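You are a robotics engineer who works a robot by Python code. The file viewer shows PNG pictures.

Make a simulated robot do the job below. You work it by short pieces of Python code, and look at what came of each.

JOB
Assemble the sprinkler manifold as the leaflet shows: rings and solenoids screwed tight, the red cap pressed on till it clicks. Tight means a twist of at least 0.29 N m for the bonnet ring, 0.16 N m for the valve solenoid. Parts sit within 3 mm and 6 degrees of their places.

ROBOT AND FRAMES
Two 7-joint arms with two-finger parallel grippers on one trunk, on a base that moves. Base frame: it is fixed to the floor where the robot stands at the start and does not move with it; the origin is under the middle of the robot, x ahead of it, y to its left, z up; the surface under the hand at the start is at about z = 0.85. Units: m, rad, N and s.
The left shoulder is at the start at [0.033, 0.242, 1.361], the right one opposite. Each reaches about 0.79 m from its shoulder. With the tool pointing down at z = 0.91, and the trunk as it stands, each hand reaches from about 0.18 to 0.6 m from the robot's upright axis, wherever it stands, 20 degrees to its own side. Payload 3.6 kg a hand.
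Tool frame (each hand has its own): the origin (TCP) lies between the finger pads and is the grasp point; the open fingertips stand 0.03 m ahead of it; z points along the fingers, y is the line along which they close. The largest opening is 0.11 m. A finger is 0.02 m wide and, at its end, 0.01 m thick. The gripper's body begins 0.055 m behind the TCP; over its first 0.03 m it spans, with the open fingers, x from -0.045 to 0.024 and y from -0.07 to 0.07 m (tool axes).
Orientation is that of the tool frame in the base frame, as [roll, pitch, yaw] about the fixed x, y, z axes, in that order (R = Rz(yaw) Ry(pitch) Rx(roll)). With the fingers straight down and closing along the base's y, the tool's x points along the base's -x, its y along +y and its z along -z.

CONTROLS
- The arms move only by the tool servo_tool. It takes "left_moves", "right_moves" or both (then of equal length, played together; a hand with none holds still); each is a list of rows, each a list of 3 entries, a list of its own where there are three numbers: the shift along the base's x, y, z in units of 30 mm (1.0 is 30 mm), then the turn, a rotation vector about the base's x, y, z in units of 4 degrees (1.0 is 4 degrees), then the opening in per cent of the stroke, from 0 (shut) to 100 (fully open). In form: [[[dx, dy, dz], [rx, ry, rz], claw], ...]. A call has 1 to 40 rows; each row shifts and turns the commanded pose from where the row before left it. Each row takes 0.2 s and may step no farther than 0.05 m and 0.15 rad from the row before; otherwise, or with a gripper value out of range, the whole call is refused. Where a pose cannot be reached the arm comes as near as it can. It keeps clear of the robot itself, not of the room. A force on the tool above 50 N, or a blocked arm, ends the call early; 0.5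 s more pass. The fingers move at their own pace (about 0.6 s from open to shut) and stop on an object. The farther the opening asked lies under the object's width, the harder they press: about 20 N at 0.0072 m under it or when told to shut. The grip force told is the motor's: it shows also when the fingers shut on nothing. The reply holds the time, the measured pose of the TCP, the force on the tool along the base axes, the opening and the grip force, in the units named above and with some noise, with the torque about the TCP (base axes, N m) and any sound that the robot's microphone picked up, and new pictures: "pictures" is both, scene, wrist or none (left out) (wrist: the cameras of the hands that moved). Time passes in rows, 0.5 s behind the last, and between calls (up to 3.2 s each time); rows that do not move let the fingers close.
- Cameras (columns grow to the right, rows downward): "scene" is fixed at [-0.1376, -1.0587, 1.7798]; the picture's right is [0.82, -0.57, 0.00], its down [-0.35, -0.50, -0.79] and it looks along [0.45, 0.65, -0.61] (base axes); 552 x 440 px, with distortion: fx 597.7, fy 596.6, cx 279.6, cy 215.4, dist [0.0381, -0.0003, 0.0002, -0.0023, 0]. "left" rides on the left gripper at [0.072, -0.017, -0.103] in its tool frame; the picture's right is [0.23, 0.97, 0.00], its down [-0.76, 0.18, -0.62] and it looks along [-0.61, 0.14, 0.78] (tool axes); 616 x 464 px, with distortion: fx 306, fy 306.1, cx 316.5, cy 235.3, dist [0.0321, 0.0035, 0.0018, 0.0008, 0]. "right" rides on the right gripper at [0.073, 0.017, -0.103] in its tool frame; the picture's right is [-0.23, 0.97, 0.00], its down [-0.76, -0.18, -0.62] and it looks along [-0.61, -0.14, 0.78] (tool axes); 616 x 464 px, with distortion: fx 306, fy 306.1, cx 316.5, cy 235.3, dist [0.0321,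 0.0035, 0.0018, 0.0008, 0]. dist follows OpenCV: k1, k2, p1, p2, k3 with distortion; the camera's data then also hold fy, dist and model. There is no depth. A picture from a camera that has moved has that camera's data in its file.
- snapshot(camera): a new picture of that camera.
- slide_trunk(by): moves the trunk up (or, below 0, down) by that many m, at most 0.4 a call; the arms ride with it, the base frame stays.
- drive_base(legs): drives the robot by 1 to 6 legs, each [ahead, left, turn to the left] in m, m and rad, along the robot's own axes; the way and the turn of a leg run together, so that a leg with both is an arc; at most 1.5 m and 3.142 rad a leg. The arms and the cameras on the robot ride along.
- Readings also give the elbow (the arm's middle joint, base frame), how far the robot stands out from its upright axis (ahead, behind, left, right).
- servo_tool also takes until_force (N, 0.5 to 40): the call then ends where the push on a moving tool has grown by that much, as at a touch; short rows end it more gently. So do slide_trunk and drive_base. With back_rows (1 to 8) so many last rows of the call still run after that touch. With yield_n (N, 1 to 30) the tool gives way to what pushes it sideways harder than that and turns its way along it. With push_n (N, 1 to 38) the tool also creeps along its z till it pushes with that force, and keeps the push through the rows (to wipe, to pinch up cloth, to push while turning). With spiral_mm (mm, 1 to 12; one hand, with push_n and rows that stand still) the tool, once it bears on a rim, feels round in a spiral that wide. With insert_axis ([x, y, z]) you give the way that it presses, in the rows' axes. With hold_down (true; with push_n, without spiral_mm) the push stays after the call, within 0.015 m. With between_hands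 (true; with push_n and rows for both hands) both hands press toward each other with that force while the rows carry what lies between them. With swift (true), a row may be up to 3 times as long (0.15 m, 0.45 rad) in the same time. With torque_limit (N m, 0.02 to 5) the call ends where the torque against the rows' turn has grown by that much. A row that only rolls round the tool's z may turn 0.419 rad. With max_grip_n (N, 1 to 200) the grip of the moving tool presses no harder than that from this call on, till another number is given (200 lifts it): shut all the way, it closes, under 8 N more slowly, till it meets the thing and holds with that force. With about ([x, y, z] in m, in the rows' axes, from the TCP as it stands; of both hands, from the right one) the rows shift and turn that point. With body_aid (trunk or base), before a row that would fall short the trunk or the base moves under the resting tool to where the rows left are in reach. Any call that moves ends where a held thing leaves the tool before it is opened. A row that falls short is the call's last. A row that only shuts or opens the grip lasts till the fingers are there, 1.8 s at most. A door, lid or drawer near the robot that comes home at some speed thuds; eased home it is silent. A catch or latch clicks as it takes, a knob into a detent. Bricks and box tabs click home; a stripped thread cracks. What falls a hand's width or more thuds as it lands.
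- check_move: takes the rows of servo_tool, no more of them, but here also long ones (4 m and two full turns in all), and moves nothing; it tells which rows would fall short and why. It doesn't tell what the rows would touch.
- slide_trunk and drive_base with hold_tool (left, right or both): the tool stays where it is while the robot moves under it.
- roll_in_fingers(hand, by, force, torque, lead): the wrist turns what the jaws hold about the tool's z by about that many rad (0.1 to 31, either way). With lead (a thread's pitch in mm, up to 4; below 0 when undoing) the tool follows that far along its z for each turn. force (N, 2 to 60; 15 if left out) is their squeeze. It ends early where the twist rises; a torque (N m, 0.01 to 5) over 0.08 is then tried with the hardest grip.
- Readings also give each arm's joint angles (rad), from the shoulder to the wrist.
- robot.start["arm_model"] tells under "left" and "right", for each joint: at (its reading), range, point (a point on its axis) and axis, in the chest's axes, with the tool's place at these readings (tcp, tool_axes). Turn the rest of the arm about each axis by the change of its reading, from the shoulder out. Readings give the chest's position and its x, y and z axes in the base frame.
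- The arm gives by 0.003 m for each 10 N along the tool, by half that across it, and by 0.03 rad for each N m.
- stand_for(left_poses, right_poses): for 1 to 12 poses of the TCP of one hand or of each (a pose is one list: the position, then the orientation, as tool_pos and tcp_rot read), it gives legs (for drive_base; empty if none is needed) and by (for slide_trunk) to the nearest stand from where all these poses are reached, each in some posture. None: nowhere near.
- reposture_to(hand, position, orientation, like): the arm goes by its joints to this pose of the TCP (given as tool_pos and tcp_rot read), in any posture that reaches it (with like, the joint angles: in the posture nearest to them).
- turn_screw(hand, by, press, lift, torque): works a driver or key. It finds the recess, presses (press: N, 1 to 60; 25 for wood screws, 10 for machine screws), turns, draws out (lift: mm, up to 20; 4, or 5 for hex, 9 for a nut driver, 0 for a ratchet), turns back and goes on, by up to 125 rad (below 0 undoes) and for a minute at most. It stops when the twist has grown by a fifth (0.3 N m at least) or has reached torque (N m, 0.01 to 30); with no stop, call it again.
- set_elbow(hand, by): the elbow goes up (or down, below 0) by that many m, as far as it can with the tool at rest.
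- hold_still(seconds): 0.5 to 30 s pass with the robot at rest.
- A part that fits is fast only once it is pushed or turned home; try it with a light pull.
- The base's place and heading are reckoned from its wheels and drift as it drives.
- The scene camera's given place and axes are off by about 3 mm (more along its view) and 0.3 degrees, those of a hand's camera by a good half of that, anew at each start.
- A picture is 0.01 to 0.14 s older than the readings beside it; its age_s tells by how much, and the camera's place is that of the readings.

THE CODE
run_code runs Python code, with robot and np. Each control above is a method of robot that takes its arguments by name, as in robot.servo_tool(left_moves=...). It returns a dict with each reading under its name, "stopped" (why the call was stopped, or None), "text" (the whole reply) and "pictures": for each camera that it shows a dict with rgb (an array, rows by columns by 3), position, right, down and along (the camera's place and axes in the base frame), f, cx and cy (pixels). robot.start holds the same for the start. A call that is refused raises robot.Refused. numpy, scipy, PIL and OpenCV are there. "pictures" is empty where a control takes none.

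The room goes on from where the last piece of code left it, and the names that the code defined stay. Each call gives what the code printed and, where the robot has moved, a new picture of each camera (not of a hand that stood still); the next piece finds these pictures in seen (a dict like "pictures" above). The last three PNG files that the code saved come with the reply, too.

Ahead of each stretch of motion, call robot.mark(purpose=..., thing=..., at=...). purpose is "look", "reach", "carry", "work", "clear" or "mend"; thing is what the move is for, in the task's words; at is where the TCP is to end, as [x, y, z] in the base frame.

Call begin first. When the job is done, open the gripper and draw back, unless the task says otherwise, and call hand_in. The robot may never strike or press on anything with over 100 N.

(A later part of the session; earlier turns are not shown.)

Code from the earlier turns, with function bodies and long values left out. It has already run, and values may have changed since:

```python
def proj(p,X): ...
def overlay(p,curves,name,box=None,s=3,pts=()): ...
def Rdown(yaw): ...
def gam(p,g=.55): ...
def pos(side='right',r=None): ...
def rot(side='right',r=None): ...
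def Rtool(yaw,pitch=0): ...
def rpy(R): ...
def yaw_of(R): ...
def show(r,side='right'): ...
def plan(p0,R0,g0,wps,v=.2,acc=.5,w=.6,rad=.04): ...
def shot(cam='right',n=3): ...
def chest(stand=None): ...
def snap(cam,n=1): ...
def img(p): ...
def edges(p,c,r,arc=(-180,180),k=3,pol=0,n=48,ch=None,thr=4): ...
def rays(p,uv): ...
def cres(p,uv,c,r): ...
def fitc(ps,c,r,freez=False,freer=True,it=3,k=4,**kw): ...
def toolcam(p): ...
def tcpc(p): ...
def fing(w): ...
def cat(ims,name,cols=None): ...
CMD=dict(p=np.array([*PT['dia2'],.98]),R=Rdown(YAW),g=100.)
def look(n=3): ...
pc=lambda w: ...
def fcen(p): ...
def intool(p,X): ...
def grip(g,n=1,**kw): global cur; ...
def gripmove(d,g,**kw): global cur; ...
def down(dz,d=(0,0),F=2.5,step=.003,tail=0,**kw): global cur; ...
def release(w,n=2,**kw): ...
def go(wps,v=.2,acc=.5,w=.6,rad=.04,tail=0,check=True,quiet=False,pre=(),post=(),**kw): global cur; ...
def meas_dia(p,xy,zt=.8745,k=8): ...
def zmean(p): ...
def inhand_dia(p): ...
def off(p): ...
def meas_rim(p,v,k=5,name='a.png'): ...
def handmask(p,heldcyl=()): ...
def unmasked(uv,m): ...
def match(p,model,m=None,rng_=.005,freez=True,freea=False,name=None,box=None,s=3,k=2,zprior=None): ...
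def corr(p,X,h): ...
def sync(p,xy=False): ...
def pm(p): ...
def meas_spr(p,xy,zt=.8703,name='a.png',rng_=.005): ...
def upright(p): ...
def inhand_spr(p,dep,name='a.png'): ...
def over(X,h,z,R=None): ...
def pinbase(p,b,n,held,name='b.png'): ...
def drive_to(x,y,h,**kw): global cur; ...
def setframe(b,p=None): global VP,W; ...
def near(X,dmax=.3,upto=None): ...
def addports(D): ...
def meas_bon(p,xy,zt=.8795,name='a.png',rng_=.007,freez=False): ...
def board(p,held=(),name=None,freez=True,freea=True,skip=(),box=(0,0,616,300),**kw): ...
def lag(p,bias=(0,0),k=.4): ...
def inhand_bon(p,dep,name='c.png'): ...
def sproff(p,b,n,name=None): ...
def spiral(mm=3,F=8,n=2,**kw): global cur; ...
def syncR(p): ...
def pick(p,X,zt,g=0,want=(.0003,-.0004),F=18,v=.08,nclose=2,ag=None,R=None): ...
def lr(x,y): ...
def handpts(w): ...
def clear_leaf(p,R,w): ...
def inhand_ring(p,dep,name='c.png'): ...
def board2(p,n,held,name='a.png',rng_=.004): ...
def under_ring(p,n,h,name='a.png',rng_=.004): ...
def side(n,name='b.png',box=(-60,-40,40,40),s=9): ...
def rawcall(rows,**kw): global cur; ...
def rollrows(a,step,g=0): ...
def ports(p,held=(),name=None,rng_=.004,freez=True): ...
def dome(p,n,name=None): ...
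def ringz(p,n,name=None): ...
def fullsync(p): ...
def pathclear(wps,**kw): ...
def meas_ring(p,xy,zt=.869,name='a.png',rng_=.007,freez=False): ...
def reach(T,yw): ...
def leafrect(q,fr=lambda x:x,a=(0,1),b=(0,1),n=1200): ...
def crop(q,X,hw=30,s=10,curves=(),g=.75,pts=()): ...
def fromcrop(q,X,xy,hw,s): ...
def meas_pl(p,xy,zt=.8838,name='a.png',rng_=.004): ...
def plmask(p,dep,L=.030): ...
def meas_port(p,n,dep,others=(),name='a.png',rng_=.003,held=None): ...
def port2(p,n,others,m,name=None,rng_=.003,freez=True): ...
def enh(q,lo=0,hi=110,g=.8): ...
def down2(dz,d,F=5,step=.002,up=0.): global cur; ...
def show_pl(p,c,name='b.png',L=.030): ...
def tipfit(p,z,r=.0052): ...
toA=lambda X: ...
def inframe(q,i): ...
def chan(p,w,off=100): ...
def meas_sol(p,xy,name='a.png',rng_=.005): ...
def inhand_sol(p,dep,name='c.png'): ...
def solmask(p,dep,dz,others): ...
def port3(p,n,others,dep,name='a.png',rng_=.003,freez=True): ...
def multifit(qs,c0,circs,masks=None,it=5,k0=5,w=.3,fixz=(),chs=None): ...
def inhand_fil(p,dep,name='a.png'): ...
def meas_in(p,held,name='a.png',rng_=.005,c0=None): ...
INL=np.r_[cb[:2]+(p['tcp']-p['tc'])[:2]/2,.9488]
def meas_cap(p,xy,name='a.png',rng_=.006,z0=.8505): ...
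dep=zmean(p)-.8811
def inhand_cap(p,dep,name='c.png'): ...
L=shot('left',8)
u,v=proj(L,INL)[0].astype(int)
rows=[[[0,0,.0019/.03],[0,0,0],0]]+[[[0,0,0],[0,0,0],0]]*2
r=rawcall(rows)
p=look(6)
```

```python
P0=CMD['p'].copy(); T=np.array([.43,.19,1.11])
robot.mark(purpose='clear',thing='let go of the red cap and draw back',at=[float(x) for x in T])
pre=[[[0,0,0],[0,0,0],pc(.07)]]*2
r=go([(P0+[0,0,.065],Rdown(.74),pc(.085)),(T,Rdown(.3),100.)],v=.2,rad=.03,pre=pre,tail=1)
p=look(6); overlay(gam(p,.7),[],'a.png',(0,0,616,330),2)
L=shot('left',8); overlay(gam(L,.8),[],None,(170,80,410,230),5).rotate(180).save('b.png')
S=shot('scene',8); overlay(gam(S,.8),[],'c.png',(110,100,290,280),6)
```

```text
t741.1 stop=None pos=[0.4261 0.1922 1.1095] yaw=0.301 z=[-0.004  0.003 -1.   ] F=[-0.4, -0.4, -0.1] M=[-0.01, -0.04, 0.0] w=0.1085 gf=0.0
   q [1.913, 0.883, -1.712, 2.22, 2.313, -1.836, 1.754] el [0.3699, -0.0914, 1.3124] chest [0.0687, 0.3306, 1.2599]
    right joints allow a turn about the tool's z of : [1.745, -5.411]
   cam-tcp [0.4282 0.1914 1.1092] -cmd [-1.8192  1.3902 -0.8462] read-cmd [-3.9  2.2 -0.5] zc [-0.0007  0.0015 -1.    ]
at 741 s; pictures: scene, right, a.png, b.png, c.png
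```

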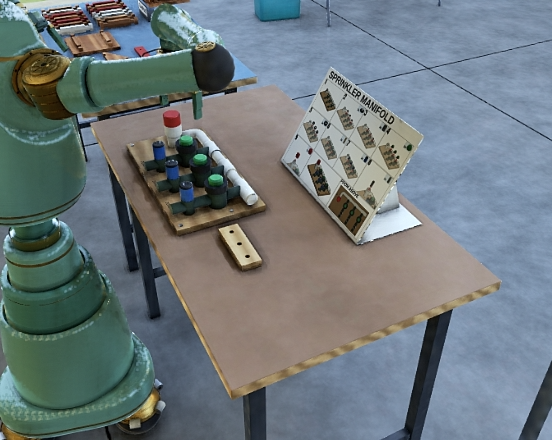

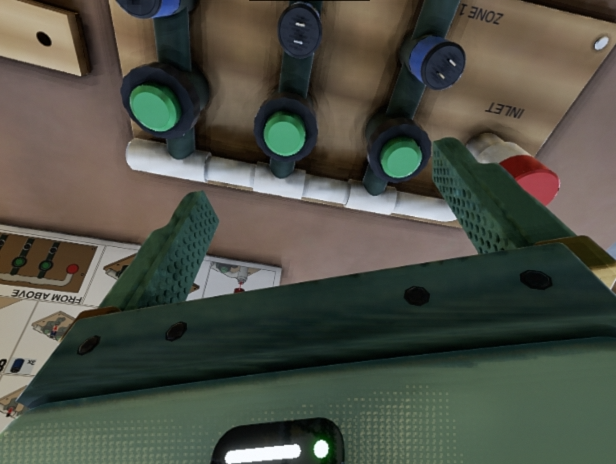

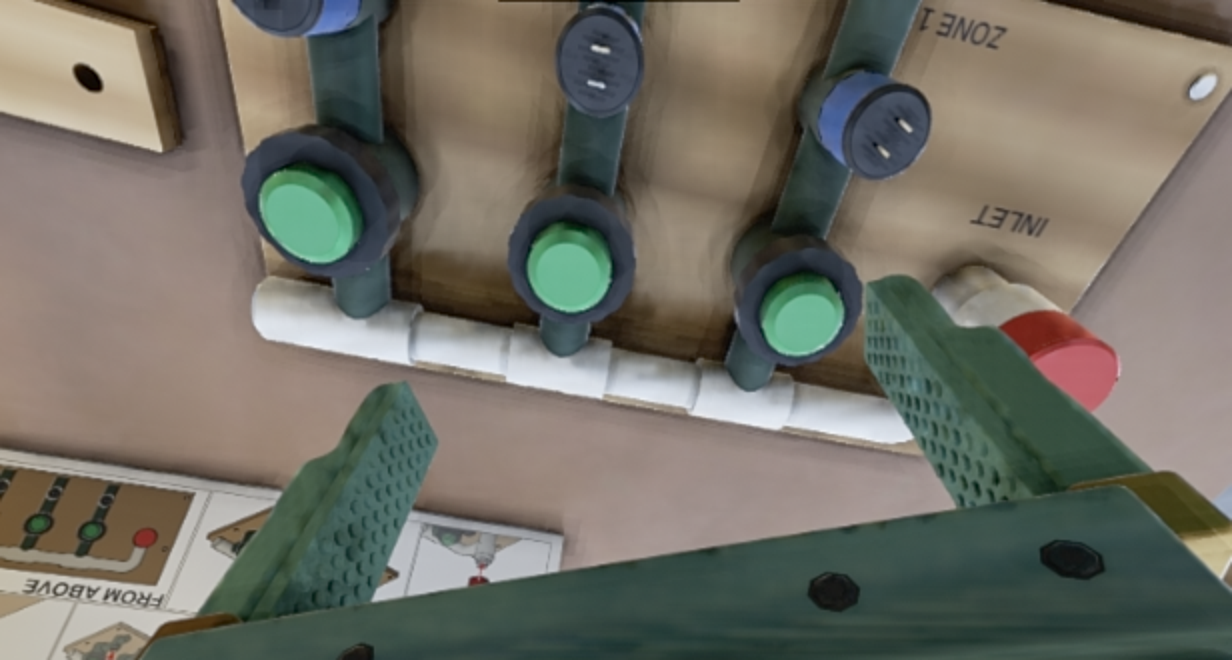

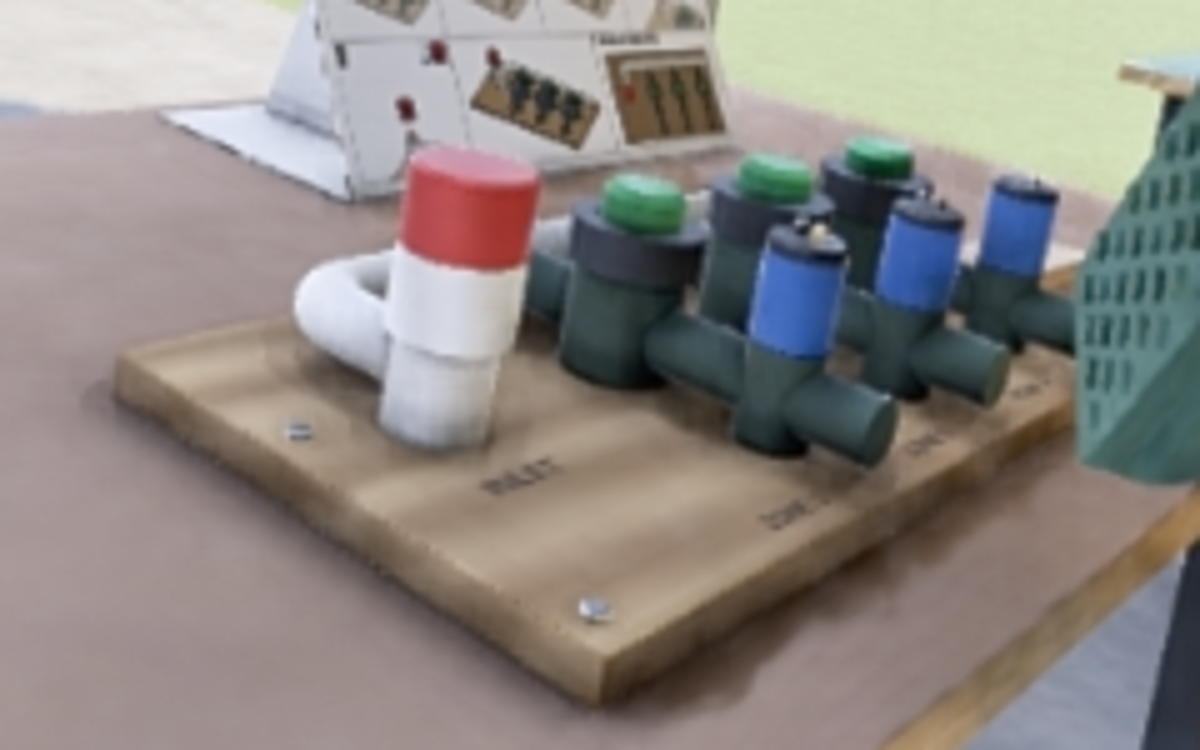

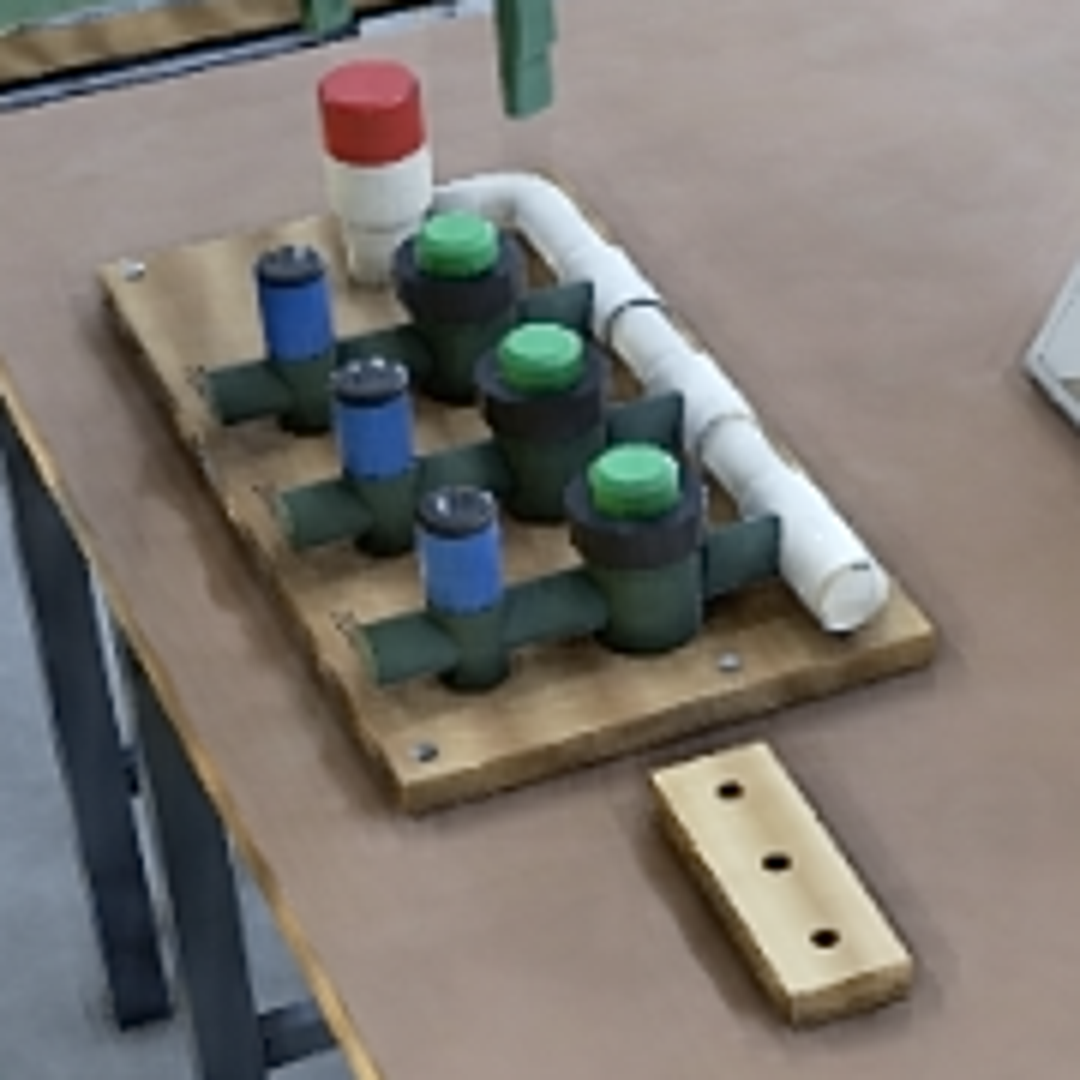

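Request:
hand_in()

```text
Handed in.
```

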